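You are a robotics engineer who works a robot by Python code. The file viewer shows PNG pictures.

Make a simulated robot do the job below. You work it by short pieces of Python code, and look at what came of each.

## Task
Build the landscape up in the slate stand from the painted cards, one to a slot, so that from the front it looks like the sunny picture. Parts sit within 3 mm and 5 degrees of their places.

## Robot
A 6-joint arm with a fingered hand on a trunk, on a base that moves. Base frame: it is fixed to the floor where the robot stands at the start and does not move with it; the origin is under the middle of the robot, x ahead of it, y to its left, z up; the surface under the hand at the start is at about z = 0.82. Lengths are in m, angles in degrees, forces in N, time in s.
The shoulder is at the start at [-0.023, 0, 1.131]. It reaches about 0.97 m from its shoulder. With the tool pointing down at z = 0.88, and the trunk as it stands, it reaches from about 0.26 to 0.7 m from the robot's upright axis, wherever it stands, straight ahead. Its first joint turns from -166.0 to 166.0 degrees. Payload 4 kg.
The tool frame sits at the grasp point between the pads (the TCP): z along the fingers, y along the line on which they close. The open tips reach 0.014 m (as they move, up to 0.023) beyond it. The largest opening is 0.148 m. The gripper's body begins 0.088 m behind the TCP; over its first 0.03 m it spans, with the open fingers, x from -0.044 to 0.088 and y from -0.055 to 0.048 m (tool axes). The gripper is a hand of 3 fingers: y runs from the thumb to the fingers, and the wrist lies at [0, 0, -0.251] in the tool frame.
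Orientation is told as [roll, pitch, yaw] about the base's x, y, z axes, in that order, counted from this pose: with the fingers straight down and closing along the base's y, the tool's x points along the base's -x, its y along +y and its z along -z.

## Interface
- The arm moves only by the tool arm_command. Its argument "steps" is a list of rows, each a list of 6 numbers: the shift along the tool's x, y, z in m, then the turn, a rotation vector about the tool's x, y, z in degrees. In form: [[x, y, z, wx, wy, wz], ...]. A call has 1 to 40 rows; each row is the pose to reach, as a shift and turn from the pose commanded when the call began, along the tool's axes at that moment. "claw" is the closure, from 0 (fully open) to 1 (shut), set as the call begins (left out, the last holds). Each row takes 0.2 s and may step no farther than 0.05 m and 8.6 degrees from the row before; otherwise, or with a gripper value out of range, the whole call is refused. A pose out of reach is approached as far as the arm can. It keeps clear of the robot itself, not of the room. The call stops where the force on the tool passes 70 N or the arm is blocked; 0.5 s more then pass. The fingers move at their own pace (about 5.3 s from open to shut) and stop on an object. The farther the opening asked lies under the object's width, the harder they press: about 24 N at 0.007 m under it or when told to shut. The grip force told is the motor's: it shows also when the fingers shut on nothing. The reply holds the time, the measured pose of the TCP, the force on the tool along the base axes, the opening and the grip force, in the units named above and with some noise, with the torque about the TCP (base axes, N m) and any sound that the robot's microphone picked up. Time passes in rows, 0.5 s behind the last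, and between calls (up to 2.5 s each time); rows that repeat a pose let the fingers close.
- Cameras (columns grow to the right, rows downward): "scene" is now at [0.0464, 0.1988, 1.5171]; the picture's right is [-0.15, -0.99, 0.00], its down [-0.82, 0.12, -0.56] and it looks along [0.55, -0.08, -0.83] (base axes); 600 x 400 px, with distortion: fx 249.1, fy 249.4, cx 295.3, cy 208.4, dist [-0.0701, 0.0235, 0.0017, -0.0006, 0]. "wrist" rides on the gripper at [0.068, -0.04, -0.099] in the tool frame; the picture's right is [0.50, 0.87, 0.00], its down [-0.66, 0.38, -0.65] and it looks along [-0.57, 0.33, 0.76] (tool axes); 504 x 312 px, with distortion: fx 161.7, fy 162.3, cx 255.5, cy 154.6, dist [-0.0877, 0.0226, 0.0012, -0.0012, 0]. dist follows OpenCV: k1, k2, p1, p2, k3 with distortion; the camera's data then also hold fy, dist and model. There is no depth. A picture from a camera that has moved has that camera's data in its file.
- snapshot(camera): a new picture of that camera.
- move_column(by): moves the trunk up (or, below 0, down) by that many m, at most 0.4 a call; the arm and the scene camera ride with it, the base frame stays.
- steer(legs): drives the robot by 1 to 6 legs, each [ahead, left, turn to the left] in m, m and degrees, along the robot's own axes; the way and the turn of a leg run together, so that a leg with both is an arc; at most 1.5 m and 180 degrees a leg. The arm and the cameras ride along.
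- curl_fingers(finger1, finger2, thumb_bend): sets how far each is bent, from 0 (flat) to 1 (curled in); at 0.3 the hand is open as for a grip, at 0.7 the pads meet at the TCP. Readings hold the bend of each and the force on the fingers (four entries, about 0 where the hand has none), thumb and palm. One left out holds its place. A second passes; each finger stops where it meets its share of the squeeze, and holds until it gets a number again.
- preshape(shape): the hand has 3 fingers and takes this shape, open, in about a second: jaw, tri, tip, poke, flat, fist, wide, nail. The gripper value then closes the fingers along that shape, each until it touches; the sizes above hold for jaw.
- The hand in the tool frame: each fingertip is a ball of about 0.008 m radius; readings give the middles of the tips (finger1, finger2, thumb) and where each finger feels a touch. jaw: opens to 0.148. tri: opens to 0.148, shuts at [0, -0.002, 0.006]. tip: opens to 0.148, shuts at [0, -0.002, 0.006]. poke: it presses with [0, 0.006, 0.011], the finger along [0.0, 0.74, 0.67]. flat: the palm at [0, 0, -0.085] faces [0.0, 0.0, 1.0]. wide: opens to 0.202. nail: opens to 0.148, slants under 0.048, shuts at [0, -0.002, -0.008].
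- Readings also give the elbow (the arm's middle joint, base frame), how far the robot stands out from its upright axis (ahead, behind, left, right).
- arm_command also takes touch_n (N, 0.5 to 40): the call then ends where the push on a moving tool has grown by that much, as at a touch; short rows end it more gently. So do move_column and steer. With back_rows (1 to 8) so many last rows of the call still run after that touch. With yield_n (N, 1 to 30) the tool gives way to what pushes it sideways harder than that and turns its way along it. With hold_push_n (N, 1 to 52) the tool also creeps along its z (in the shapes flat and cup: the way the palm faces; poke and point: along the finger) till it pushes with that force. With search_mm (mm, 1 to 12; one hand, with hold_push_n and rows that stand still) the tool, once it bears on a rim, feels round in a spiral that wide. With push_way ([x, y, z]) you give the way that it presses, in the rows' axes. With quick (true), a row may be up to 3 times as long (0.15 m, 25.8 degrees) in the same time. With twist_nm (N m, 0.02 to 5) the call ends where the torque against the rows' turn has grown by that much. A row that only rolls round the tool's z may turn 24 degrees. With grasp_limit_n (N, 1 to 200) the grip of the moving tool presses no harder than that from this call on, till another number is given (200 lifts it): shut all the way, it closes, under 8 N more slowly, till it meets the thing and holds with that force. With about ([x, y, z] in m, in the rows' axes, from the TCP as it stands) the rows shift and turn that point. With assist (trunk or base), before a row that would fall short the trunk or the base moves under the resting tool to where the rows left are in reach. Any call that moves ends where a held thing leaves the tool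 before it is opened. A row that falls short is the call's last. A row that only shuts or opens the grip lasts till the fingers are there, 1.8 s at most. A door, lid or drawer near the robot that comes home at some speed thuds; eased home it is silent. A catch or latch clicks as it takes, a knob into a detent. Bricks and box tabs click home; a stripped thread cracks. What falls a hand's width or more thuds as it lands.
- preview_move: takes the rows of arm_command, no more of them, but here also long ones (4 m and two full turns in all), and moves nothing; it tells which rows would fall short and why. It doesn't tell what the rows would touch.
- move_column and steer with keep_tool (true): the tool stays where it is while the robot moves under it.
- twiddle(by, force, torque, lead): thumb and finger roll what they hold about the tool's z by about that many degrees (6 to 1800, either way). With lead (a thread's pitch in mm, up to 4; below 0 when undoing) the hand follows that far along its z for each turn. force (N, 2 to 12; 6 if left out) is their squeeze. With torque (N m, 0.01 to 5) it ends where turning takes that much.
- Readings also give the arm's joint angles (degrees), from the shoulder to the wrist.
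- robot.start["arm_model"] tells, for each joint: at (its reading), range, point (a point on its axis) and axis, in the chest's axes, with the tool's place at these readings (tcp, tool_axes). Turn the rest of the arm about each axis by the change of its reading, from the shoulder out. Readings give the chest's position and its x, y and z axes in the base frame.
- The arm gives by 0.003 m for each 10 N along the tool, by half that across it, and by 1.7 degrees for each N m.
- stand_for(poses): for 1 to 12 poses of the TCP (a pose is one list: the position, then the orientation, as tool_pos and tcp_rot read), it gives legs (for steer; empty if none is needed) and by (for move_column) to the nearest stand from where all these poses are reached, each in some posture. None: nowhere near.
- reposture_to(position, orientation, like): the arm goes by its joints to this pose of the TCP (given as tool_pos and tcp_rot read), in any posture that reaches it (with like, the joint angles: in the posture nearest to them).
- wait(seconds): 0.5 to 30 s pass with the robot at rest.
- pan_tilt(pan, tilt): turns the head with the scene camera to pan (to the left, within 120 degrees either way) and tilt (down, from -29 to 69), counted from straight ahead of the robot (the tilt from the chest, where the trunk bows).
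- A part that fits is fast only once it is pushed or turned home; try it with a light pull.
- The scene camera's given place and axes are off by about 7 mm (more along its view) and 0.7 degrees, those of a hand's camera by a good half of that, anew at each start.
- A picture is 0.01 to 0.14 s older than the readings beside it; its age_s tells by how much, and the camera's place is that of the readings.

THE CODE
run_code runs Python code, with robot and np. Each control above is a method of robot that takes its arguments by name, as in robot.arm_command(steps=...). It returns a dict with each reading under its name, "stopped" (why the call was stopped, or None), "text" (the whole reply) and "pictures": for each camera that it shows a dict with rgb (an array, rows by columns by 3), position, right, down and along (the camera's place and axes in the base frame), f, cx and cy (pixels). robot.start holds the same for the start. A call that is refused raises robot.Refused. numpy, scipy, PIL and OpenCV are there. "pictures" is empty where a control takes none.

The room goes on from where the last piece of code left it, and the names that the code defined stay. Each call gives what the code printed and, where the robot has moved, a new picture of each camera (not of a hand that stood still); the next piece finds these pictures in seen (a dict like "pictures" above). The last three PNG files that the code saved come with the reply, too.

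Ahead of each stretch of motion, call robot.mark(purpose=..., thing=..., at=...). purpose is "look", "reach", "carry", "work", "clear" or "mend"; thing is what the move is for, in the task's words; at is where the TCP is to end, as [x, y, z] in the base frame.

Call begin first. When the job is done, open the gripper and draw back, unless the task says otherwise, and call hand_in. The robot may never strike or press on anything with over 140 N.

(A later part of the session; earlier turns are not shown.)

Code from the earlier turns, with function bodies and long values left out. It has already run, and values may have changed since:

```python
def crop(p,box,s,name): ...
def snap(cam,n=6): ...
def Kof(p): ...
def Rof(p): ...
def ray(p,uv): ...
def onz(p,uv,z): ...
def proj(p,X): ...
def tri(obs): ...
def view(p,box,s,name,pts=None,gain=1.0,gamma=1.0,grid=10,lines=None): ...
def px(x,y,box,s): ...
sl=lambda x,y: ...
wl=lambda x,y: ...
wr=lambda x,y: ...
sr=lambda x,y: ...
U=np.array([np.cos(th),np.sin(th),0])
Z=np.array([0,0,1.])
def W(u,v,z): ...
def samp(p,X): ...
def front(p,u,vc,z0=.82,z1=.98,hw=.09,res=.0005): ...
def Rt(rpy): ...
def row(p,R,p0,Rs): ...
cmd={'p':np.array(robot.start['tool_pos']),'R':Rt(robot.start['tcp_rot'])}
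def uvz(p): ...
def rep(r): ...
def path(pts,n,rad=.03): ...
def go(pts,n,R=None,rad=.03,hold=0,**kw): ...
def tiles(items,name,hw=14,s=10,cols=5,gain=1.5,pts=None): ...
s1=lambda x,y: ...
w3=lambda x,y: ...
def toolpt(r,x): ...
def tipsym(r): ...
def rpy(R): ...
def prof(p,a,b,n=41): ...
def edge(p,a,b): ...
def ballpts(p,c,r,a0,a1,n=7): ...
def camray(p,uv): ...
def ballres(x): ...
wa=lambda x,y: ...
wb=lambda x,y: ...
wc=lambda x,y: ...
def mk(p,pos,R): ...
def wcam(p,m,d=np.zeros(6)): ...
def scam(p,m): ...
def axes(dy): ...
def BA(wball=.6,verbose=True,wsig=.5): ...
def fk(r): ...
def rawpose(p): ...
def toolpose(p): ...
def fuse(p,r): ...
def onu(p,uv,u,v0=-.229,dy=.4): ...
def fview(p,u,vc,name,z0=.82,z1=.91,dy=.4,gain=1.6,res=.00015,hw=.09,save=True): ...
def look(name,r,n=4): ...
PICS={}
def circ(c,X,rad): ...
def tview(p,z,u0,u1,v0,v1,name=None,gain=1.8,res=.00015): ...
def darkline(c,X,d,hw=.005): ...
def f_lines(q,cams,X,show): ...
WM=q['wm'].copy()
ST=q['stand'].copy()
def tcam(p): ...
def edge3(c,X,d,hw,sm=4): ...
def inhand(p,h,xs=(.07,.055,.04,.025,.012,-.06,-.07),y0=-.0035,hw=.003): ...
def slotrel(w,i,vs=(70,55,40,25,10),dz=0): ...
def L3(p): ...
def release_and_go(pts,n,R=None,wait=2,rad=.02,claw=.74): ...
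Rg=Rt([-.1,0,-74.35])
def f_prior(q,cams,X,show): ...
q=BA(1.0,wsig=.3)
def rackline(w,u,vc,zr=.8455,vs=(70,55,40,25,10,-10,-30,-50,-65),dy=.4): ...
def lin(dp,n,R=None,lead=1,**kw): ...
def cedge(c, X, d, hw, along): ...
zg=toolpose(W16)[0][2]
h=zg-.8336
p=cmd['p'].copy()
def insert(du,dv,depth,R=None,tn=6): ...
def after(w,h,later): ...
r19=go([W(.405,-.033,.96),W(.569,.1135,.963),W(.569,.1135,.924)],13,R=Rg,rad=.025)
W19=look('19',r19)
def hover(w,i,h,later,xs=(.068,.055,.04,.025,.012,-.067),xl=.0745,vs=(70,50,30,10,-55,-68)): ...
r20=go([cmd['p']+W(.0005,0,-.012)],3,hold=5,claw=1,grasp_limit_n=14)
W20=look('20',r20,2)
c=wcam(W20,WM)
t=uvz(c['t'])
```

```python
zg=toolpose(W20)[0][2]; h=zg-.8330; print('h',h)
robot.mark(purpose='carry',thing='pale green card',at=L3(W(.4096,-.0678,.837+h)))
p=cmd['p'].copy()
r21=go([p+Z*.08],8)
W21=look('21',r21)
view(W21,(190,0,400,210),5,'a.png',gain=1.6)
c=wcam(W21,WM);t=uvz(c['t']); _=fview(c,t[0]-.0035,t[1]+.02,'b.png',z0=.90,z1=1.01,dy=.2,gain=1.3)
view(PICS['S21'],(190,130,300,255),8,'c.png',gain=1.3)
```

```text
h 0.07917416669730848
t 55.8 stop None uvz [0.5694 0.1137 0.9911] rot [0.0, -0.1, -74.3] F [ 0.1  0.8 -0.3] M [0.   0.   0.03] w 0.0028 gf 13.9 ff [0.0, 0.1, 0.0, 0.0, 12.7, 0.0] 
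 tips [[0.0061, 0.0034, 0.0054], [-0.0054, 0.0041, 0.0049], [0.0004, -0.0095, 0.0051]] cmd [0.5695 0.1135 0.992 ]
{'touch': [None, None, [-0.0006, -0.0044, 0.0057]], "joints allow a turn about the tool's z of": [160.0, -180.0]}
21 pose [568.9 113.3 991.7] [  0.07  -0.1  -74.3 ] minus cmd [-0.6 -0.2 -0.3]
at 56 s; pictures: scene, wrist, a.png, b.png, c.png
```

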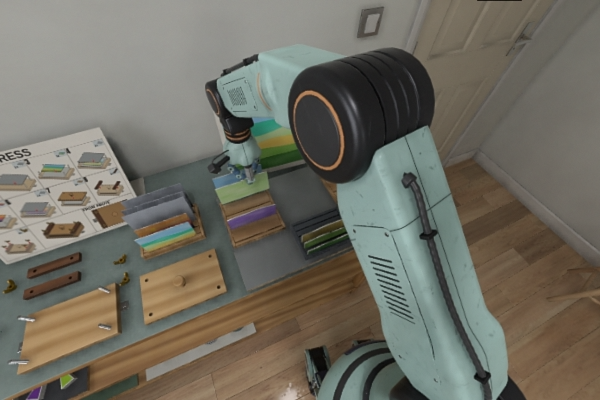

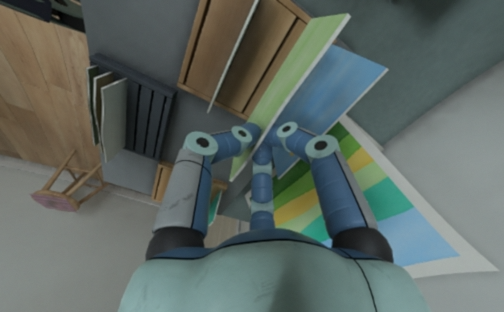

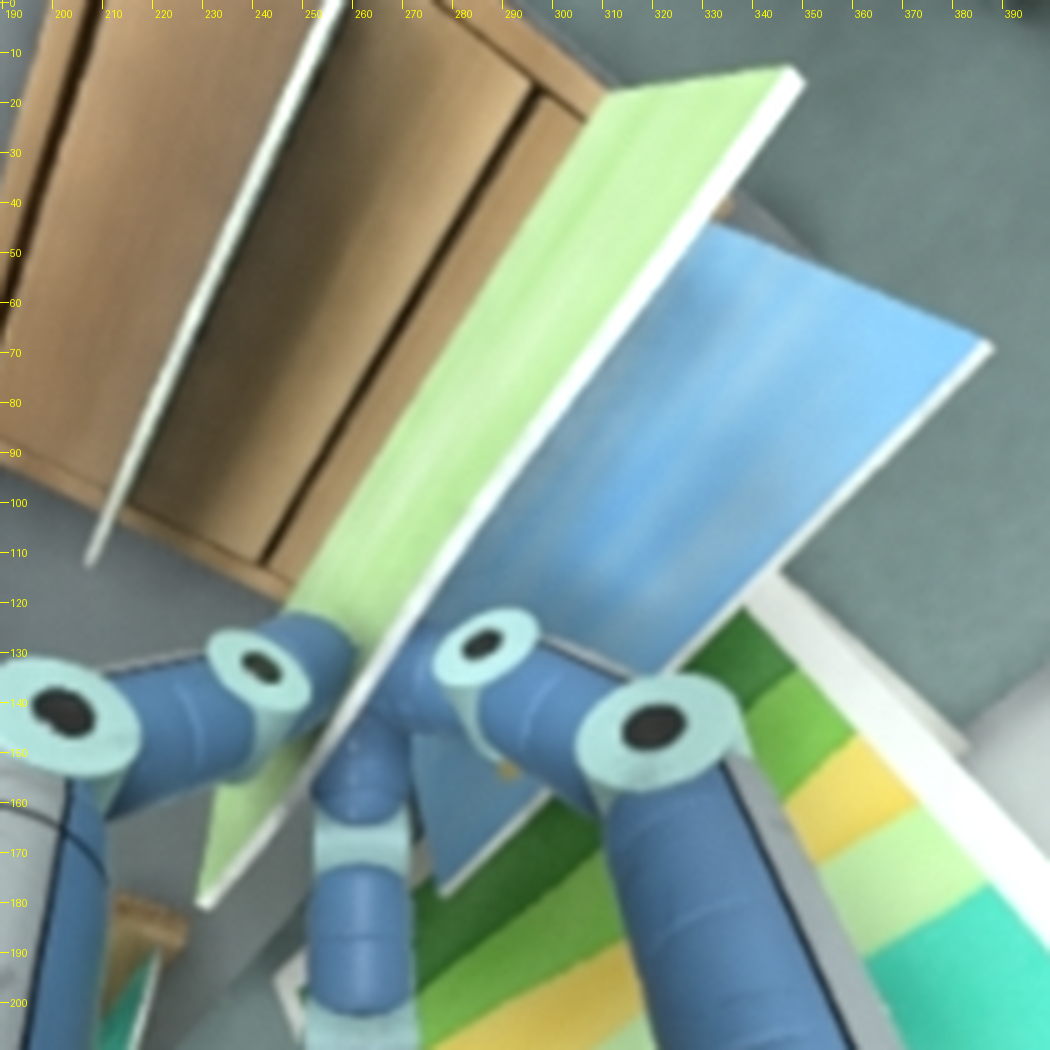

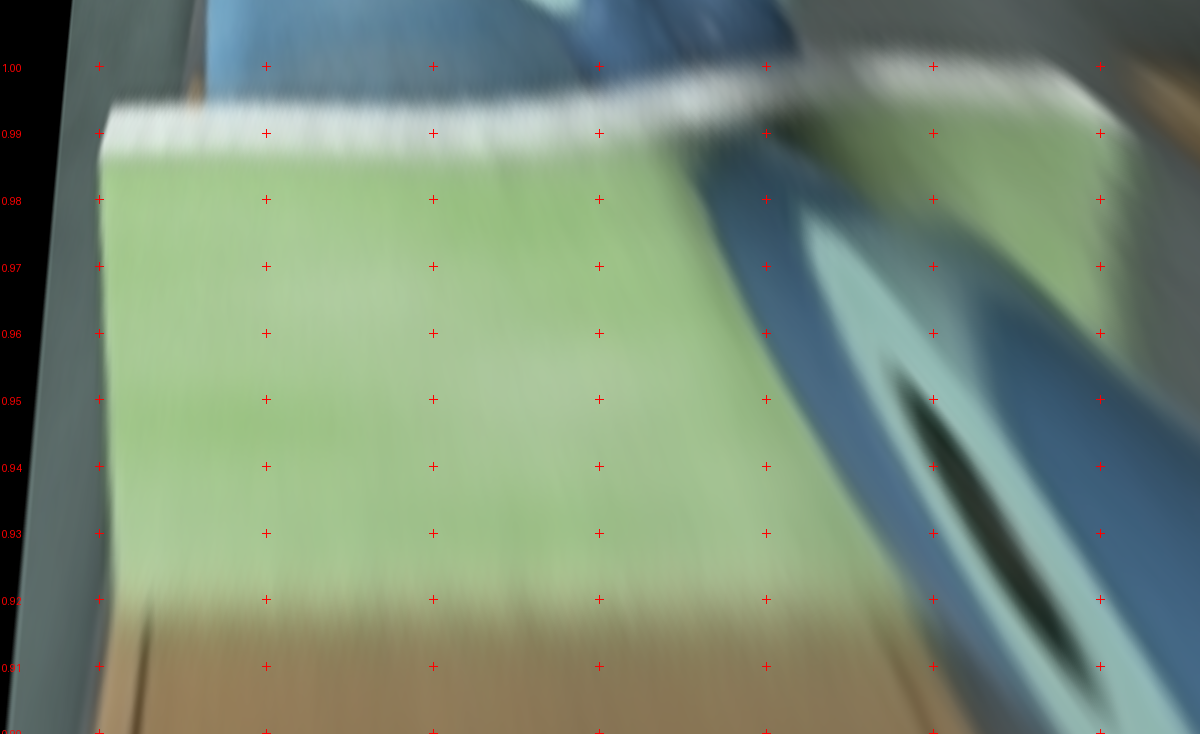

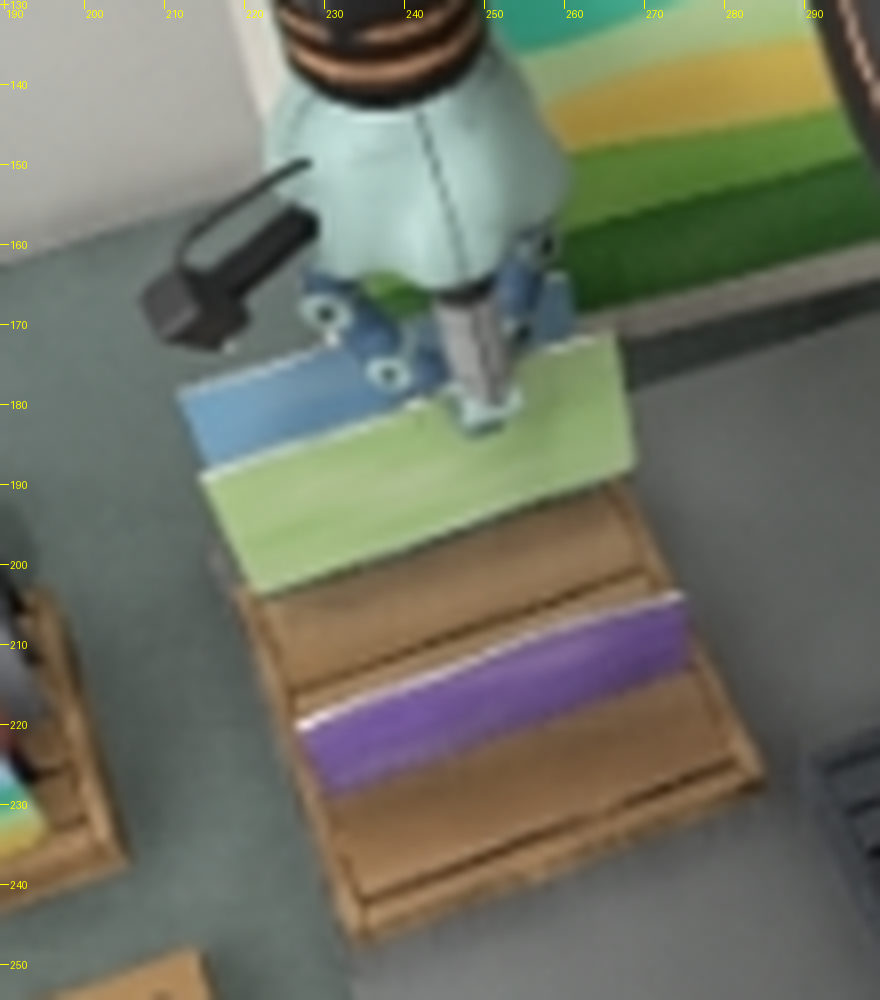

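```python
c=tcam(W21); ex,ey,ez=np.eye(3)
print([round(cedge(c,np.array([x,-.003,h]),ey,.004,ex*.004)[1]*1e3,2) for x in (.085,.07,.05,.03,.01,-.01)])
p=cmd['p'].copy()
r22=go([W(.50,.035,p[2]+.008),W(.4092,-.0668,p[2]+.002),W(.4092,-.0668,.8575+h)],15,rad=[.04,.028])
W22=look('22',r22); hover(W22,3,h,(5,),xs=(.085,.07,.055,.04,.025,.012,-.008),xl=.0945)
```

```text
[np.float64(-2.32), np.float64(-2.33), np.float64(-2.22), np.float64(-2.16), np.float64(-2.21), np.float64(-2.23)]
t 59.3 stop None uvz [ 0.4085 -0.0658  0.9357] rot [0.0, -0.1, -74.3] F [ 0.3 -0.5 -0.4] M [-0.   -0.01 -0.05] w 0.0028 gf 14.0 ff [0.1, 0.1, 0.0, 0.1, 12.8, 0.1] 
 tips [[0.0061, 0.0034, 0.0054], [-0.0054, 0.0041, 0.0049], [0.0008, -0.0092, 0.0053]] cmd [ 0.4092 -0.0668  0.9367]
{'touch': [None, None, [-0.0003, -0.0039, 0.0052]], "joints allow a turn about the tool's z of": [180.0, -160.0]}
22 pose [408.2 -66.  935.9] [  0.06  -0.03 -74.3 ] minus cmd [-1.   0.8 -0.7]
bottom front edge x [85. 70. 55. 40. 25. 12. -8.] y [-2.35 -2.34 -2.23 -2.22 -1.92 -1.99 -1.98]
left edge x [94.27 94.42 94.52 95.12 95.48]
slot 5 offset 40
slot in tool: x [ 87.   67.   47.   27.  -37.9 -50.9] y [40.03 40.04 40.27 40.25 42.3  42.  ] z [84.8 84.8 84.8 84.8 84.8 84.8]
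end line x [93.62 34.02 84.77]
at 59 s; pictures: scene, wrist, a.png, b.png, c.png
```

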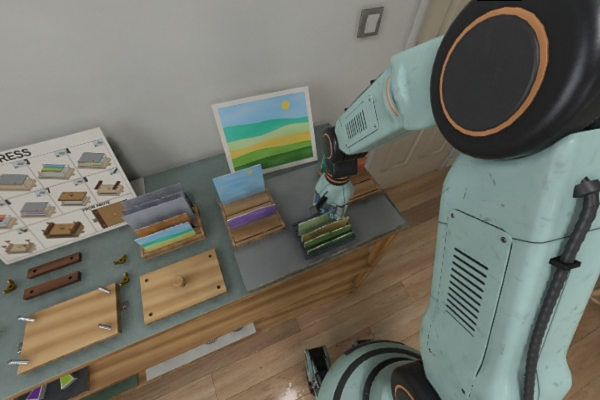

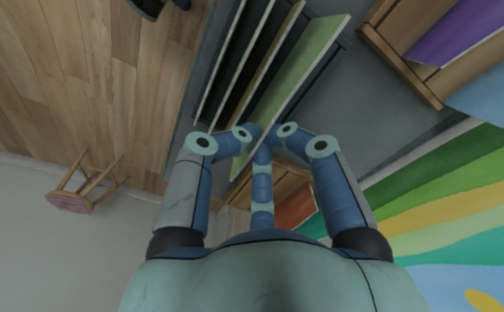

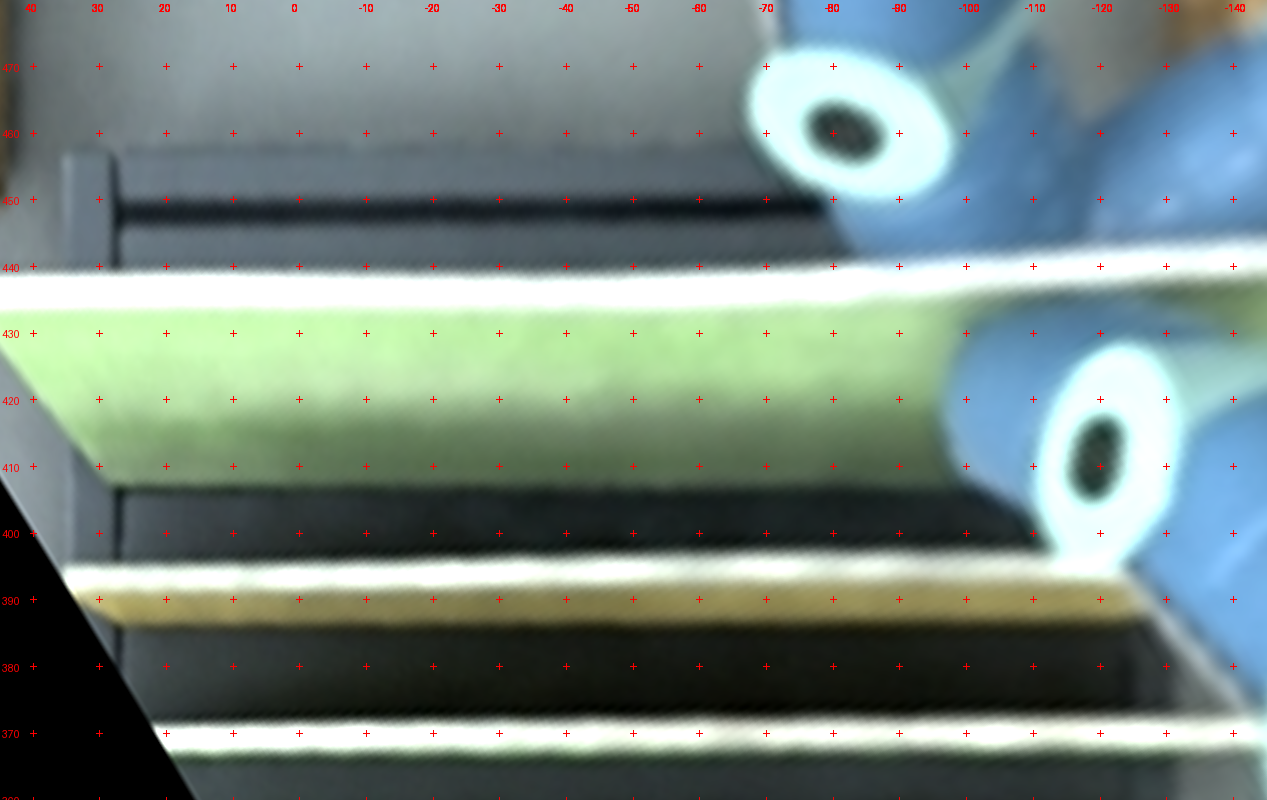

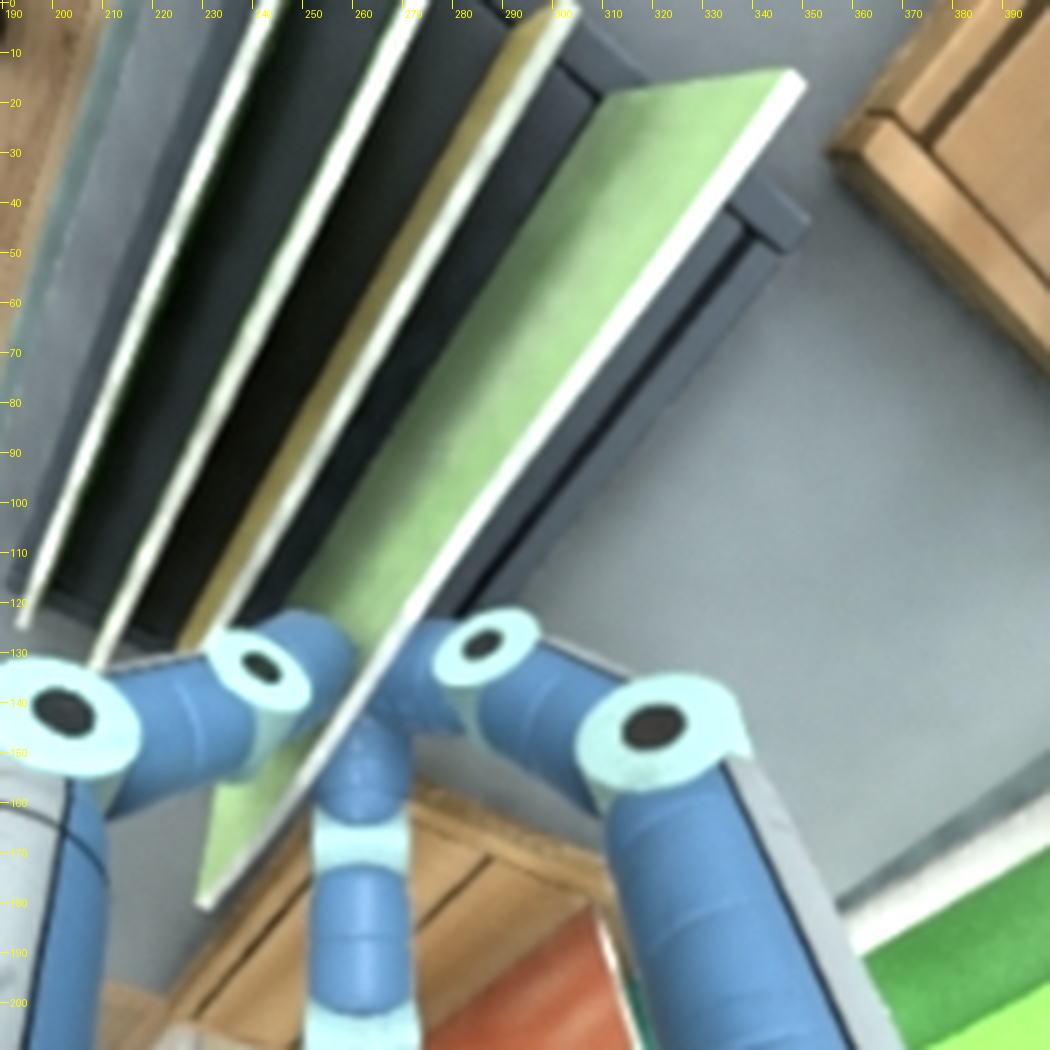

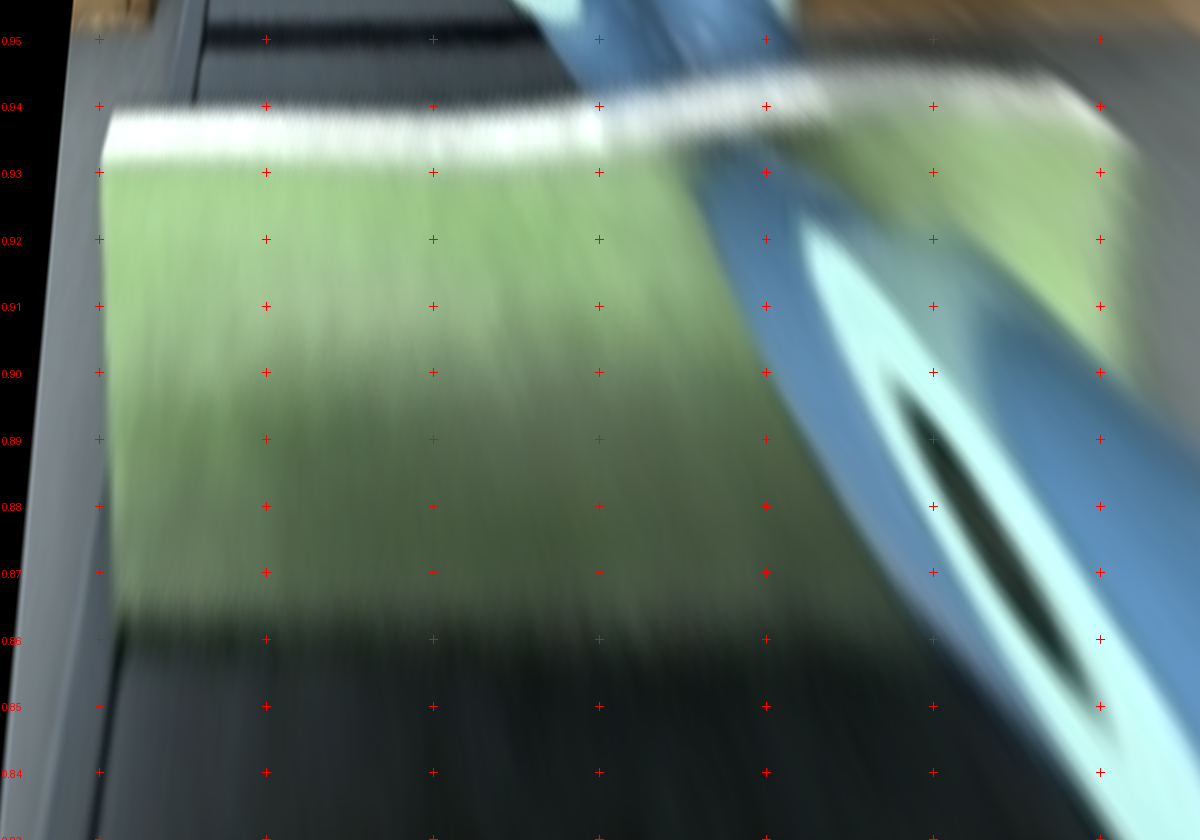

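```python
r23=go([cmd['p']+W(.0003,-.0009,-.0035)],2)
W23=look('23',r23); hover(W23,3,h,(5,),xs=(.085,.07,.055,.04,.025,.012,-.008),xl=.0945,vs=(70,50,30,10,-10,-22))
```

```text
t 59.9 stop None uvz [ 0.4077 -0.067   0.9329] rot [0.1, -0.1, -74.3] F [-0.9 -0.1 -0.3] M [-0.03  0.02 -0.02] w 0.0028 gf 14.1 ff [0.0, 0.0, 0.1, 0.1, 12.8, 0.1] 
 tips [[0.0061, 0.0034, 0.0054], [-0.0054, 0.0041, 0.0049], [0.0008, -0.0092, 0.0053]] cmd [ 0.4095 -0.0677  0.9332]
{'touch': [None, None, [-0.0006, -0.0039, 0.0049]], "joints allow a turn about the tool's z of": [180.0, -160.0]}
23 pose [408.3 -67.6 933.3] [  0.1   -0.09 -74.33] minus cmd [-1.2  0.1  0.1]
bottom front edge x [85. 70. 55. 40. 25. 12. -8.] y [-2.4  -2.31 -1.98 -2.09 -1.81 -1.81 -2.15]
left edge x [94.22 94.36 94.56 95.04 95.47]
slot 5 offset 40
slot in tool: x [88.8 68.8 48.8 28.8  8.8 -3.2] y [39.36 39.41 39.56 39.66 39.75 39.8 ] z [82.1 82.1 82.1 82.2 82.2 82.2]
end line x [95.21 33.83 82.05]
at 60 s; pictures: scene, wrist, a.png, b.png, c.png
```

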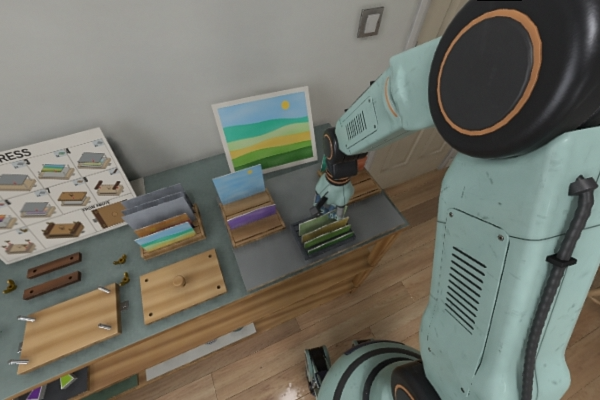

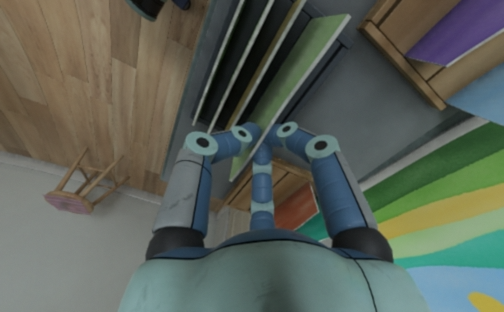

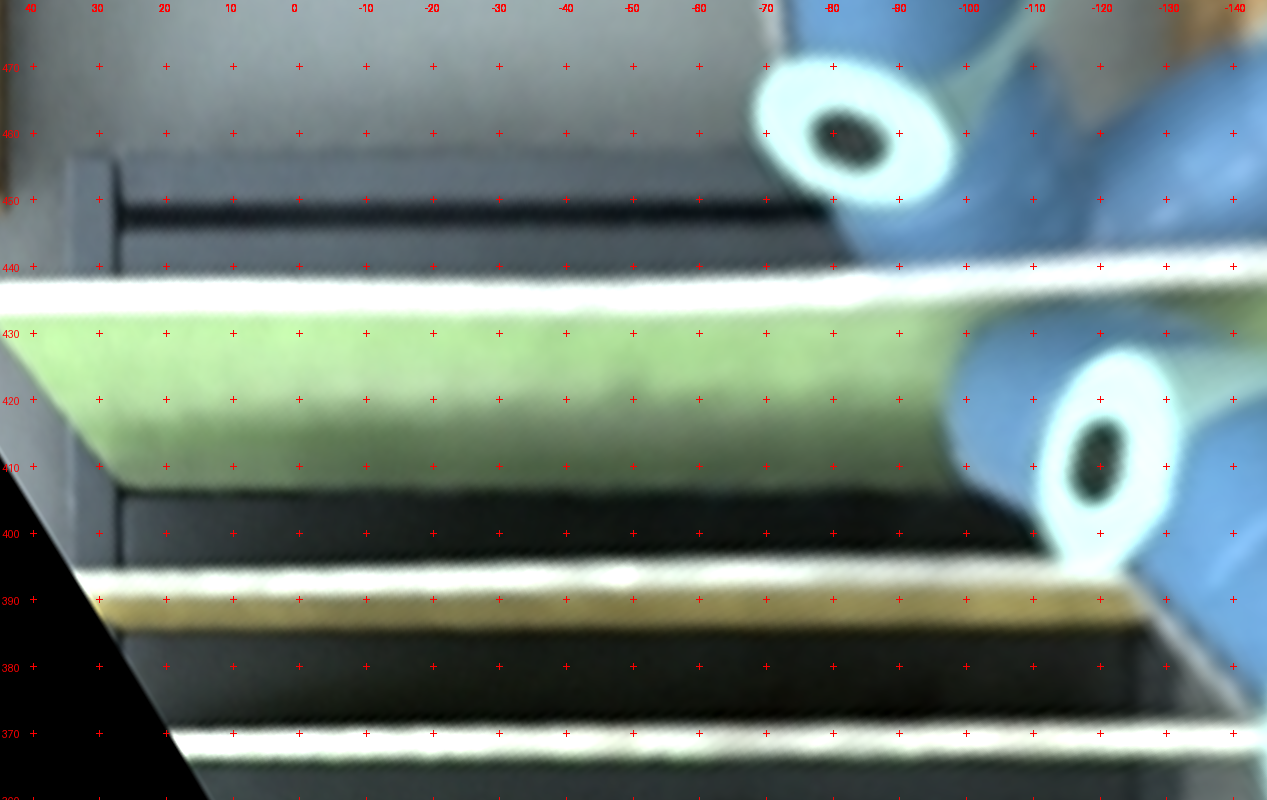

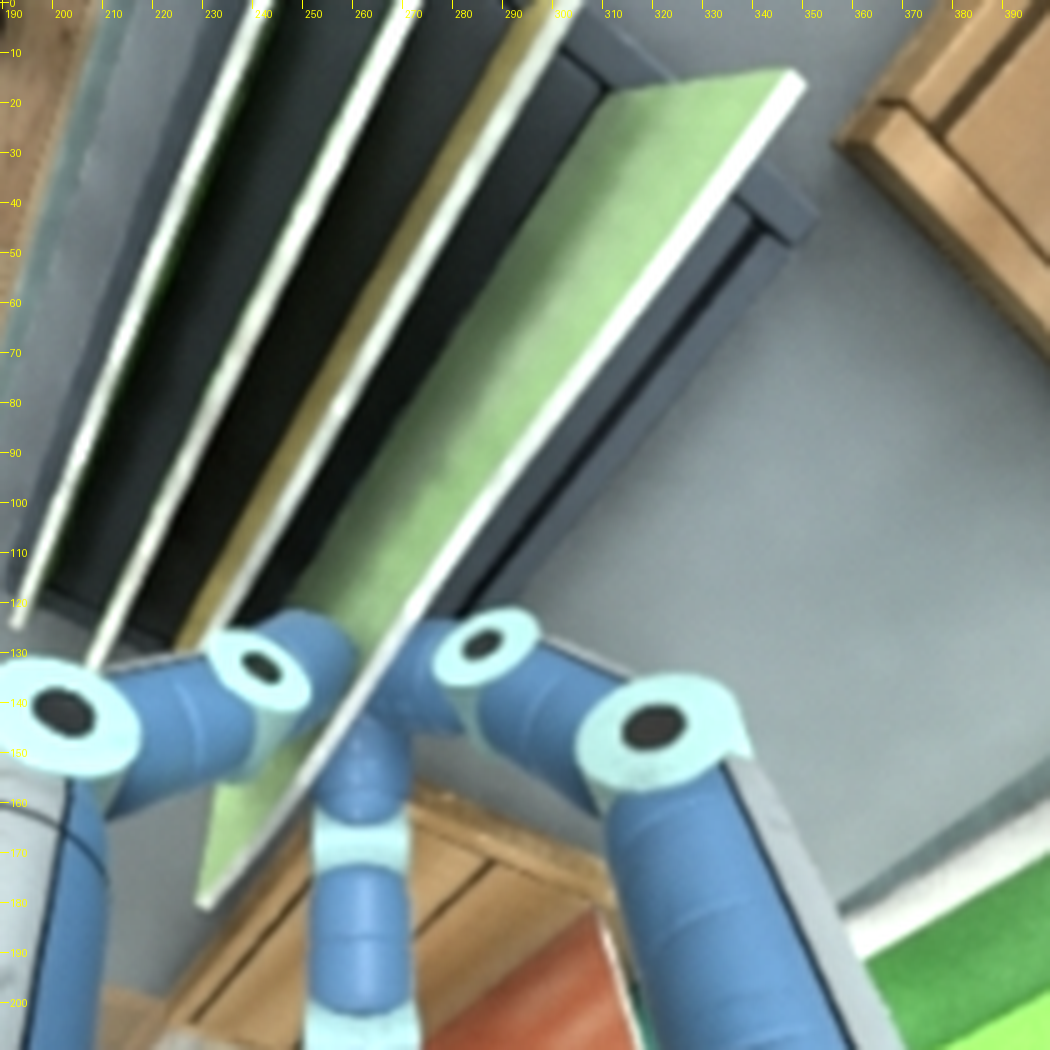

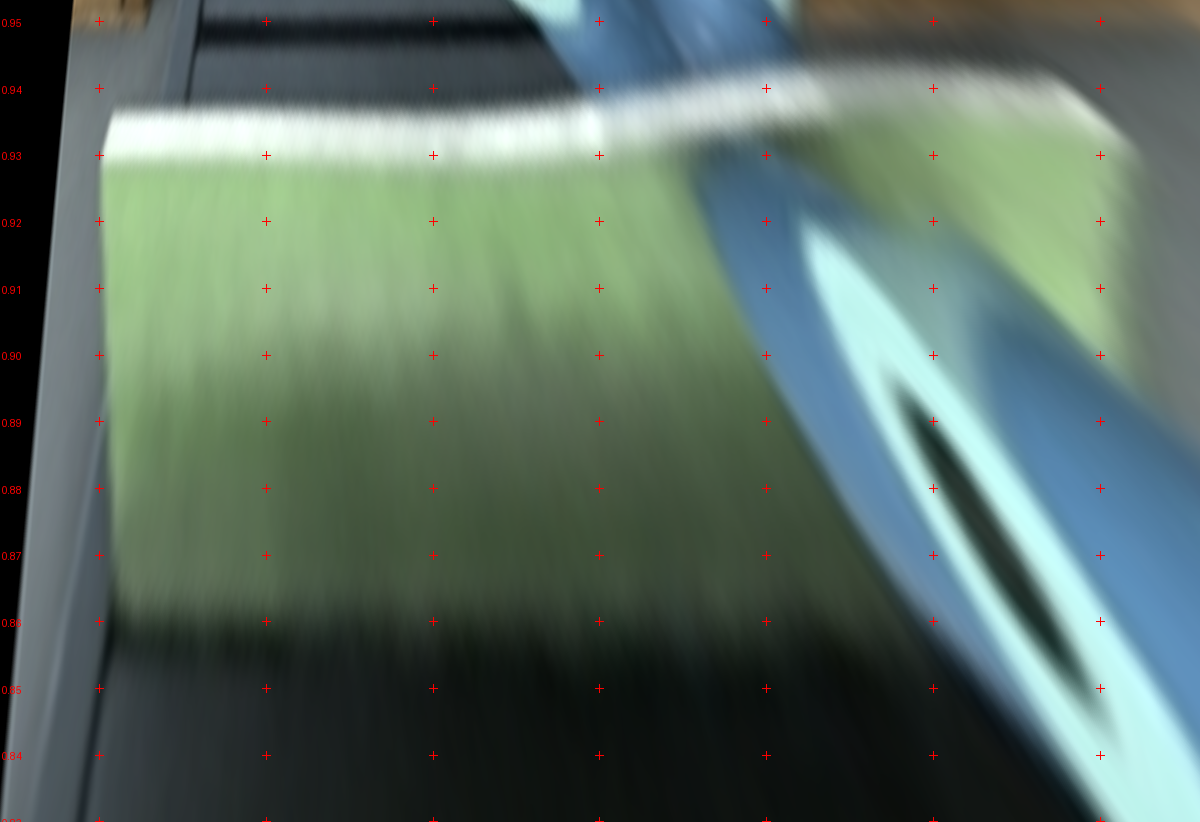

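```python
r24=insert(0,.0001,.0205)
W24=look('24',r24); print('card bottom z',toolpose(W24)[0][2]-h); _=slotrel(W24,5,vs=(70,50,30,10))
cw=wcam(W24,WM); view(W24,(190,0,400,210),5,'b.png',gain=2); t=uvz(cw['t']); _=fview(cw,t[0]-.0035,t[1]+.02,'c.png',z0=.83,z1=t[2]+.02,dy=.2,gain=1.8)
```

```text
t 62.6 stop stopped in row 10: the force on the tool changed by as much as was asked; the commanded pose now lies on the row's line, as far along as the tool got uvz [ 0.4096 -0.0668  0.9161] rot [0.1, -0.1, -74.2] F [-0.1  0.5  2.3] M [0.02 0.04 0.01] w 0.0028 gf 13.9 ff [0.0, 0.1, 0.1, 0.2, 13.2, 0.1] 
 tips [[0.0061, 0.0034, 0.0054], [-0.0054, 0.0041, 0.0049], [0.0008, -0.0092, 0.0053]] cmd [ 0.4095 -0.0676  0.9159]
{'touch': [None, None, [-0.0008, -0.0039, 0.0047]], "joints allow a turn about the tool's z of": [180.0, -160.0], 'stopped in row 10': "the force on the tool changed by as much as was asked; the commanded pose now lies on the row's line, as far along as the tool got"}
24 pose [409.3 -68.  916. ] [  0.06  -0.1  -74.35] minus cmd [-0.2 -0.4  0.1]
card bottom z 0.8368190446508065
slot in tool: x [89.2 69.2 49.2 29.2] y [38.67 38.69 38.83 39.  ] z [64.7 64.8 64.8 64.8]
end line x [96.1  32.88 64.71]
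at 63 s; pictures: scene, wrist, b.png, c.png
```

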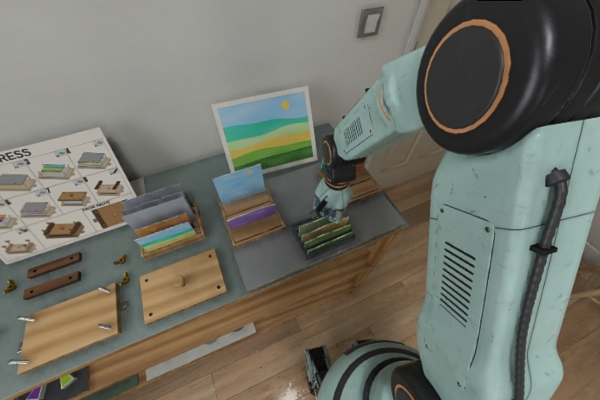

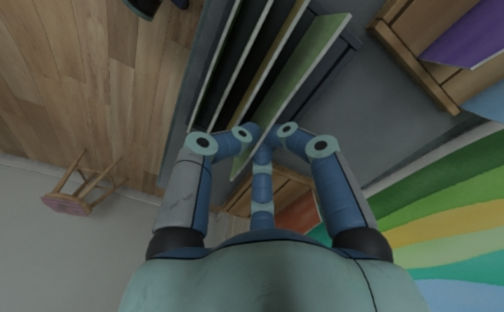

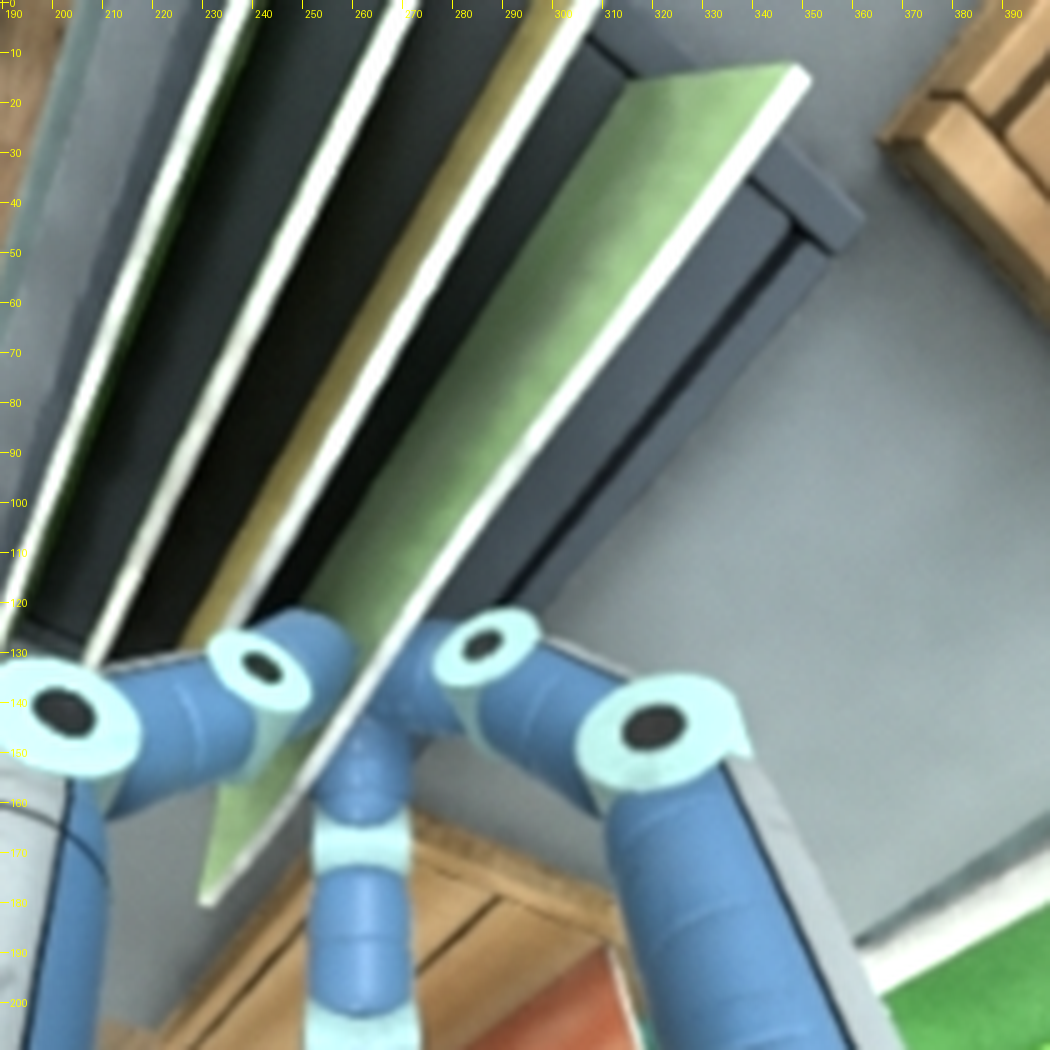

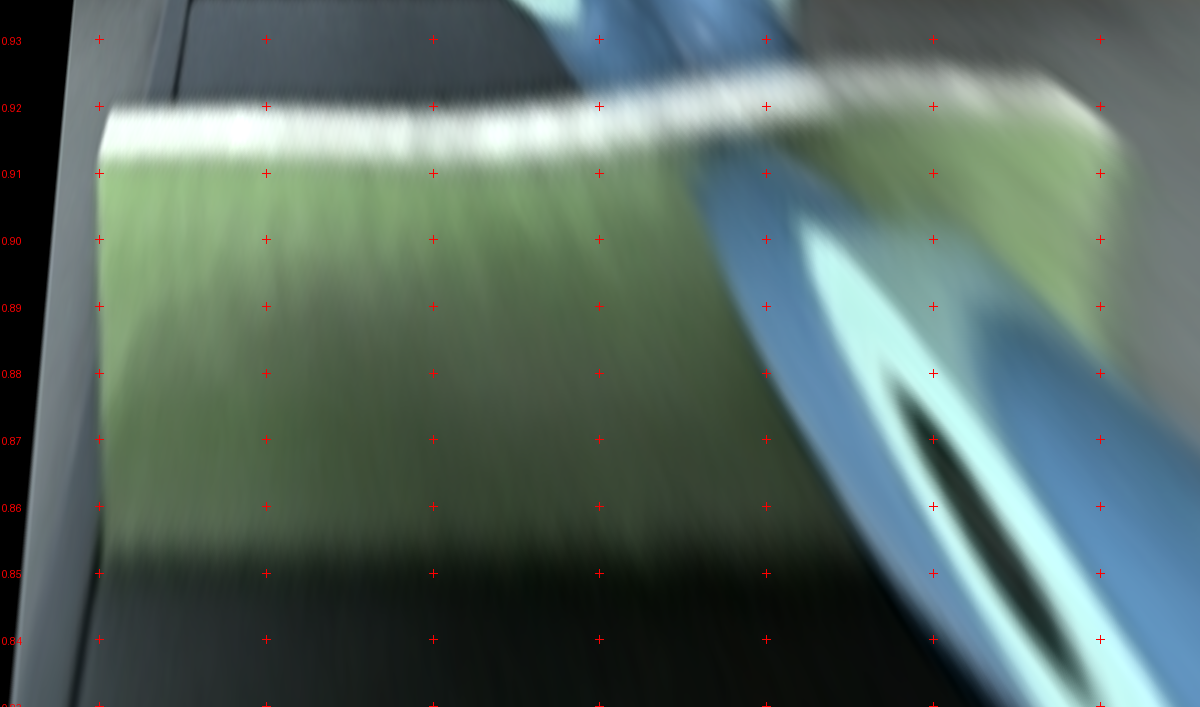

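```python
robot.mark(purpose='clear',thing='pale green card',at=L3(cmd['p']+Z*.03))
r=release_and_go([cmd['p']+Z*.03],4,wait=1)
robot.mark(purpose='reach',thing='teal card',at=L3(W(.6215,-.2282,.9275)))
r25=go([W(.428,-.082,.975),W(.6215,-.2282,.978),W(.6215,-.2282,.939)],14,R=Rg,rad=.025)
W25=look('25',r25)
view(W25,(0,0,504,312),3,'a.png',gain=1.4,grid=50)
c=wcam(W25,WM)
tiles([(n,W25,proj(c,W(*q[n])*1e-3)[0]) for n in ['tealL','tealR','redL','redR','rrBL']],'b.png',cols=3)
rackline(W25,.6178,-.228)
print([round(darkline(c,W(.5197-v*.007e-3,-.229+v*1e-3,.8455),U)[1]*1e3,2) for v in (25,5,-15,-35)])
_=fview(c,.6139,-.2282,'c.png',z0=.83,z1=.95,gain=1.3)
```

```text
t 64.9 stop None uvz [ 0.4097 -0.0678  0.9452] rot [0.1, -0.1, -74.2] F [-0.4  0.3 -0.2] M [0.   0.   0.02] w 0.0388 gf 0.0 ff [0.0, 0.1, 0.1, 0.0, 0.0, 0.0] 
 tips [[0.0228, 0.0131, 0.0047], [-0.0228, 0.0137, 0.0062], [0.0001, -0.0268, 0.006]] cmd [ 0.4095 -0.0676  0.9459]
{"joints allow a turn about the tool's z of": [180.0, -160.0]}
t 68.0 stop None uvz [ 0.6211 -0.2268  0.9391] rot [0.0, -0.1, -74.2] F [-0.5  0.4 -0.3] M [ 0.04 -0.    0.04] w 0.0388 gf 0.1 ff [0.0, 0.0, 0.0, 0.0, 0.0, 0.0] 
 tips [[0.0228, 0.0131, 0.0047], [-0.0228, 0.0137, 0.0062], [0.0001, -0.0268, 0.006]] cmd [ 0.6215 -0.2282  0.939 ]
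{"joints allow a turn about the tool's z of": [190.0, -150.0]}
25 pose [ 620.8 -227.6  939.4] [  0.04  -0.03 -74.3 ] minus cmd [-0.7  0.6  0.4]
slot front edge u [618.   618.12 618.33 618.27 618.27 618.61 618.6  619.86 619.26]
[np.float64(0.05), np.float64(0.09), np.float64(-0.06), np.float64(-0.13)]
at 68 s; pictures: scene, wrist, a.png, b.png, c.png
```

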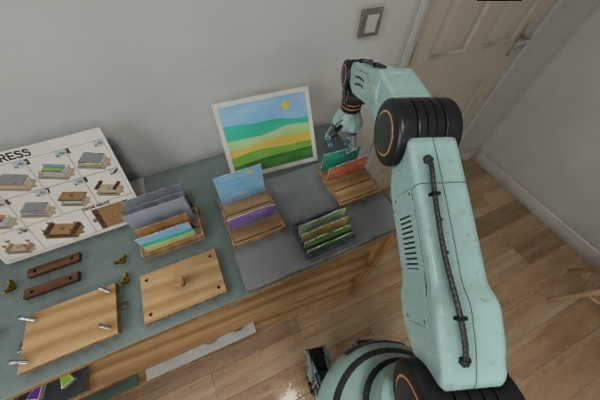

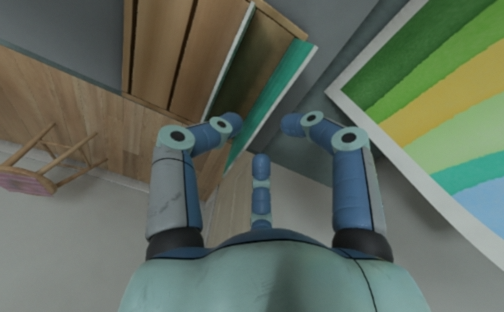

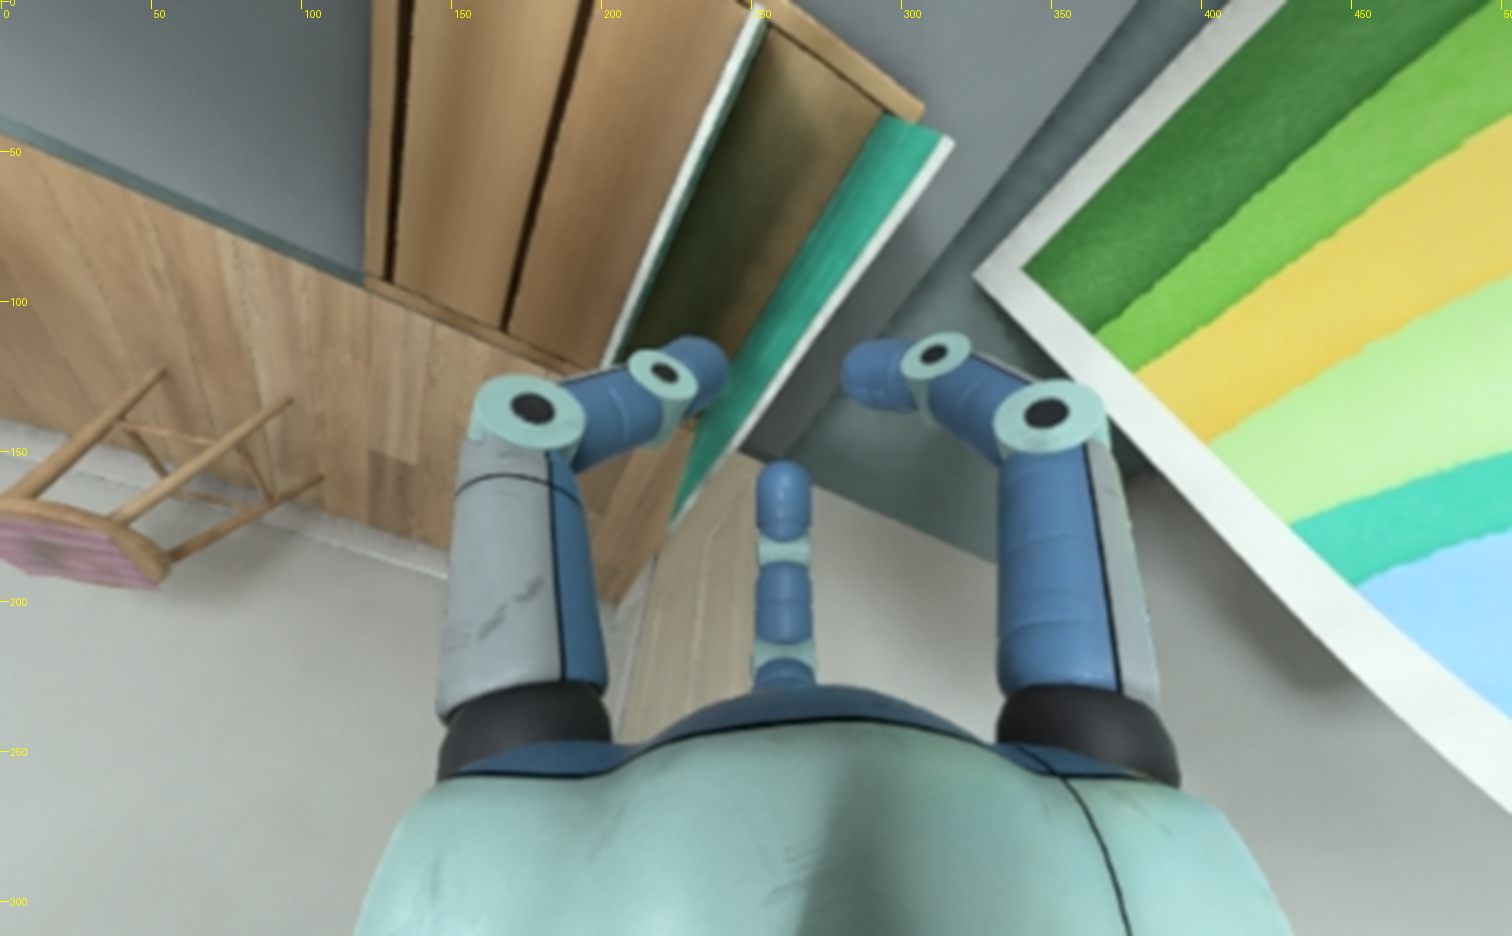

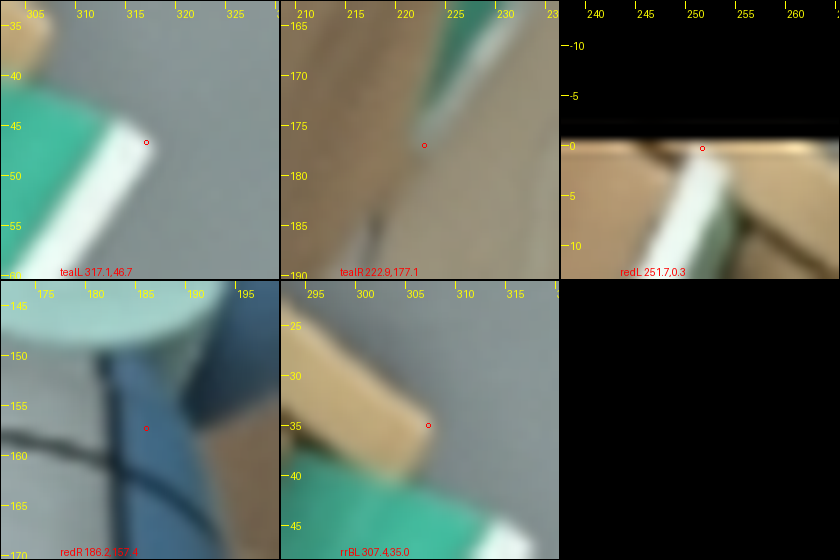

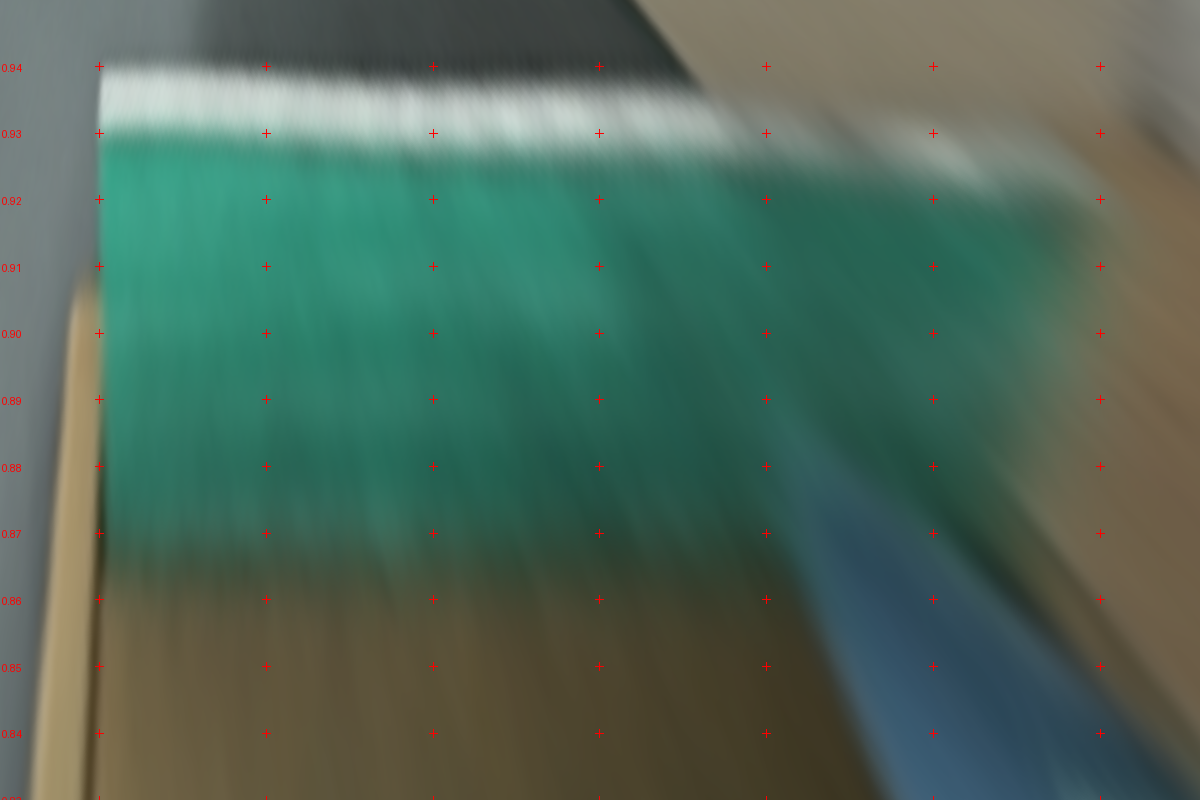

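```python
r26=go([cmd['p']+W(0,0,-.0115)],3,hold=6,claw=1,grasp_limit_n=14)
W26=look('26',r26,2)
assert r26['finger forces'][4]>3 and r26['grip_width']<.0045
zg=toolpose(W26)[0][2]; h=zg-.8340; print('h',h)
robot.mark(purpose='carry',thing='teal card',at=L3(W(.4288,-.0475,.837+h)))
p=cmd['p'].copy()
r27=go([p+Z*.115,W(.4288,-.0475,p[2]+.105),W(.4288,-.0475,.856+h)],26,rad=[.025,.03])
W27=look('27',r27); hover(W27,4,h,(5,),xs=(.068,.055,.04,.025,.012,-.008,-.02),vs=(70,50,30,10,-10,-22))
```

```text
t 70.3 stop None uvz [ 0.6216 -0.2276  0.9276] rot [0.1, -0.1, -74.4] F [0.1 0.4 0.7] M [ 0.02 -0.01 -0.02] w 0.0043 gf 14.0 ff [0.0, 12.8, 0.0, 0.0, 12.7, 0.0] 
 tips [[0.0071, 0.0047, 0.0037], [-0.0048, 0.0049, 0.0052], [0.0, -0.0078, 0.0045]] cmd [ 0.6215 -0.2282  0.9275]
{'mean force': [0.03, 0.02, 0.22], 'touch': [None, [-0.0017, 0.0027, 0.005], [-0.0007, -0.0029, 0.0044]], "joints allow a turn about the tool's z of": [190.0, -150.0]}
26 pose [ 621.8 -228.2  927.7] [  0.05  -0.13 -74.38] minus cmd [0.3 0.  0.2]
h 0.09368244059359176
t 75.9 stop None uvz [ 0.429  -0.0459  0.9485] rot [0.1, -0.1, -74.4] F [ 0.2 -1.2 -0.4] M [-0.01 -0.03  0.03] w 0.004 gf 14.4 ff [0.0, 13.7, 0.0, 0.0, 13.0, 0.0] 
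 tips [[0.0061, 0.0051, 0.0051], [-0.0048, 0.0049, 0.0052], [0.0, -0.0078, 0.0045]] cmd [ 0.4288 -0.0475  0.9497]
{'touch': [None, [-0.0013, 0.0016, 0.0045], [0.0008, -0.0029, 0.0045]], "joints allow a turn about the tool's z of": [170.0, -160.0]}
27 pose [428.5 -46.8 949.1] [  0.07  -0.11 -74.34] minus cmd [-0.3  0.7 -0.6]
bottom front edge x [ 68.  55.  40.  25.  12.  -8. -20.] y [-0.41 -0.37 -0.3  -0.35 -0.15 -0.2   0.02]
left edge x [75.69 75.81 75.92 76.07 76.13]
slot 5 offset 20
slot in tool: x [ 68.1  48.1  28.1   8.1 -11.9 -23.9] y [20.85 15.78 15.92 15.97 16.06 16.14] z [97.8 97.9 97.9 97.9 98.  98. ]
end line x [74.09 13.61 97.82]
at 76 s; pictures: scene, wrist, a.png, b.png, c.png
```

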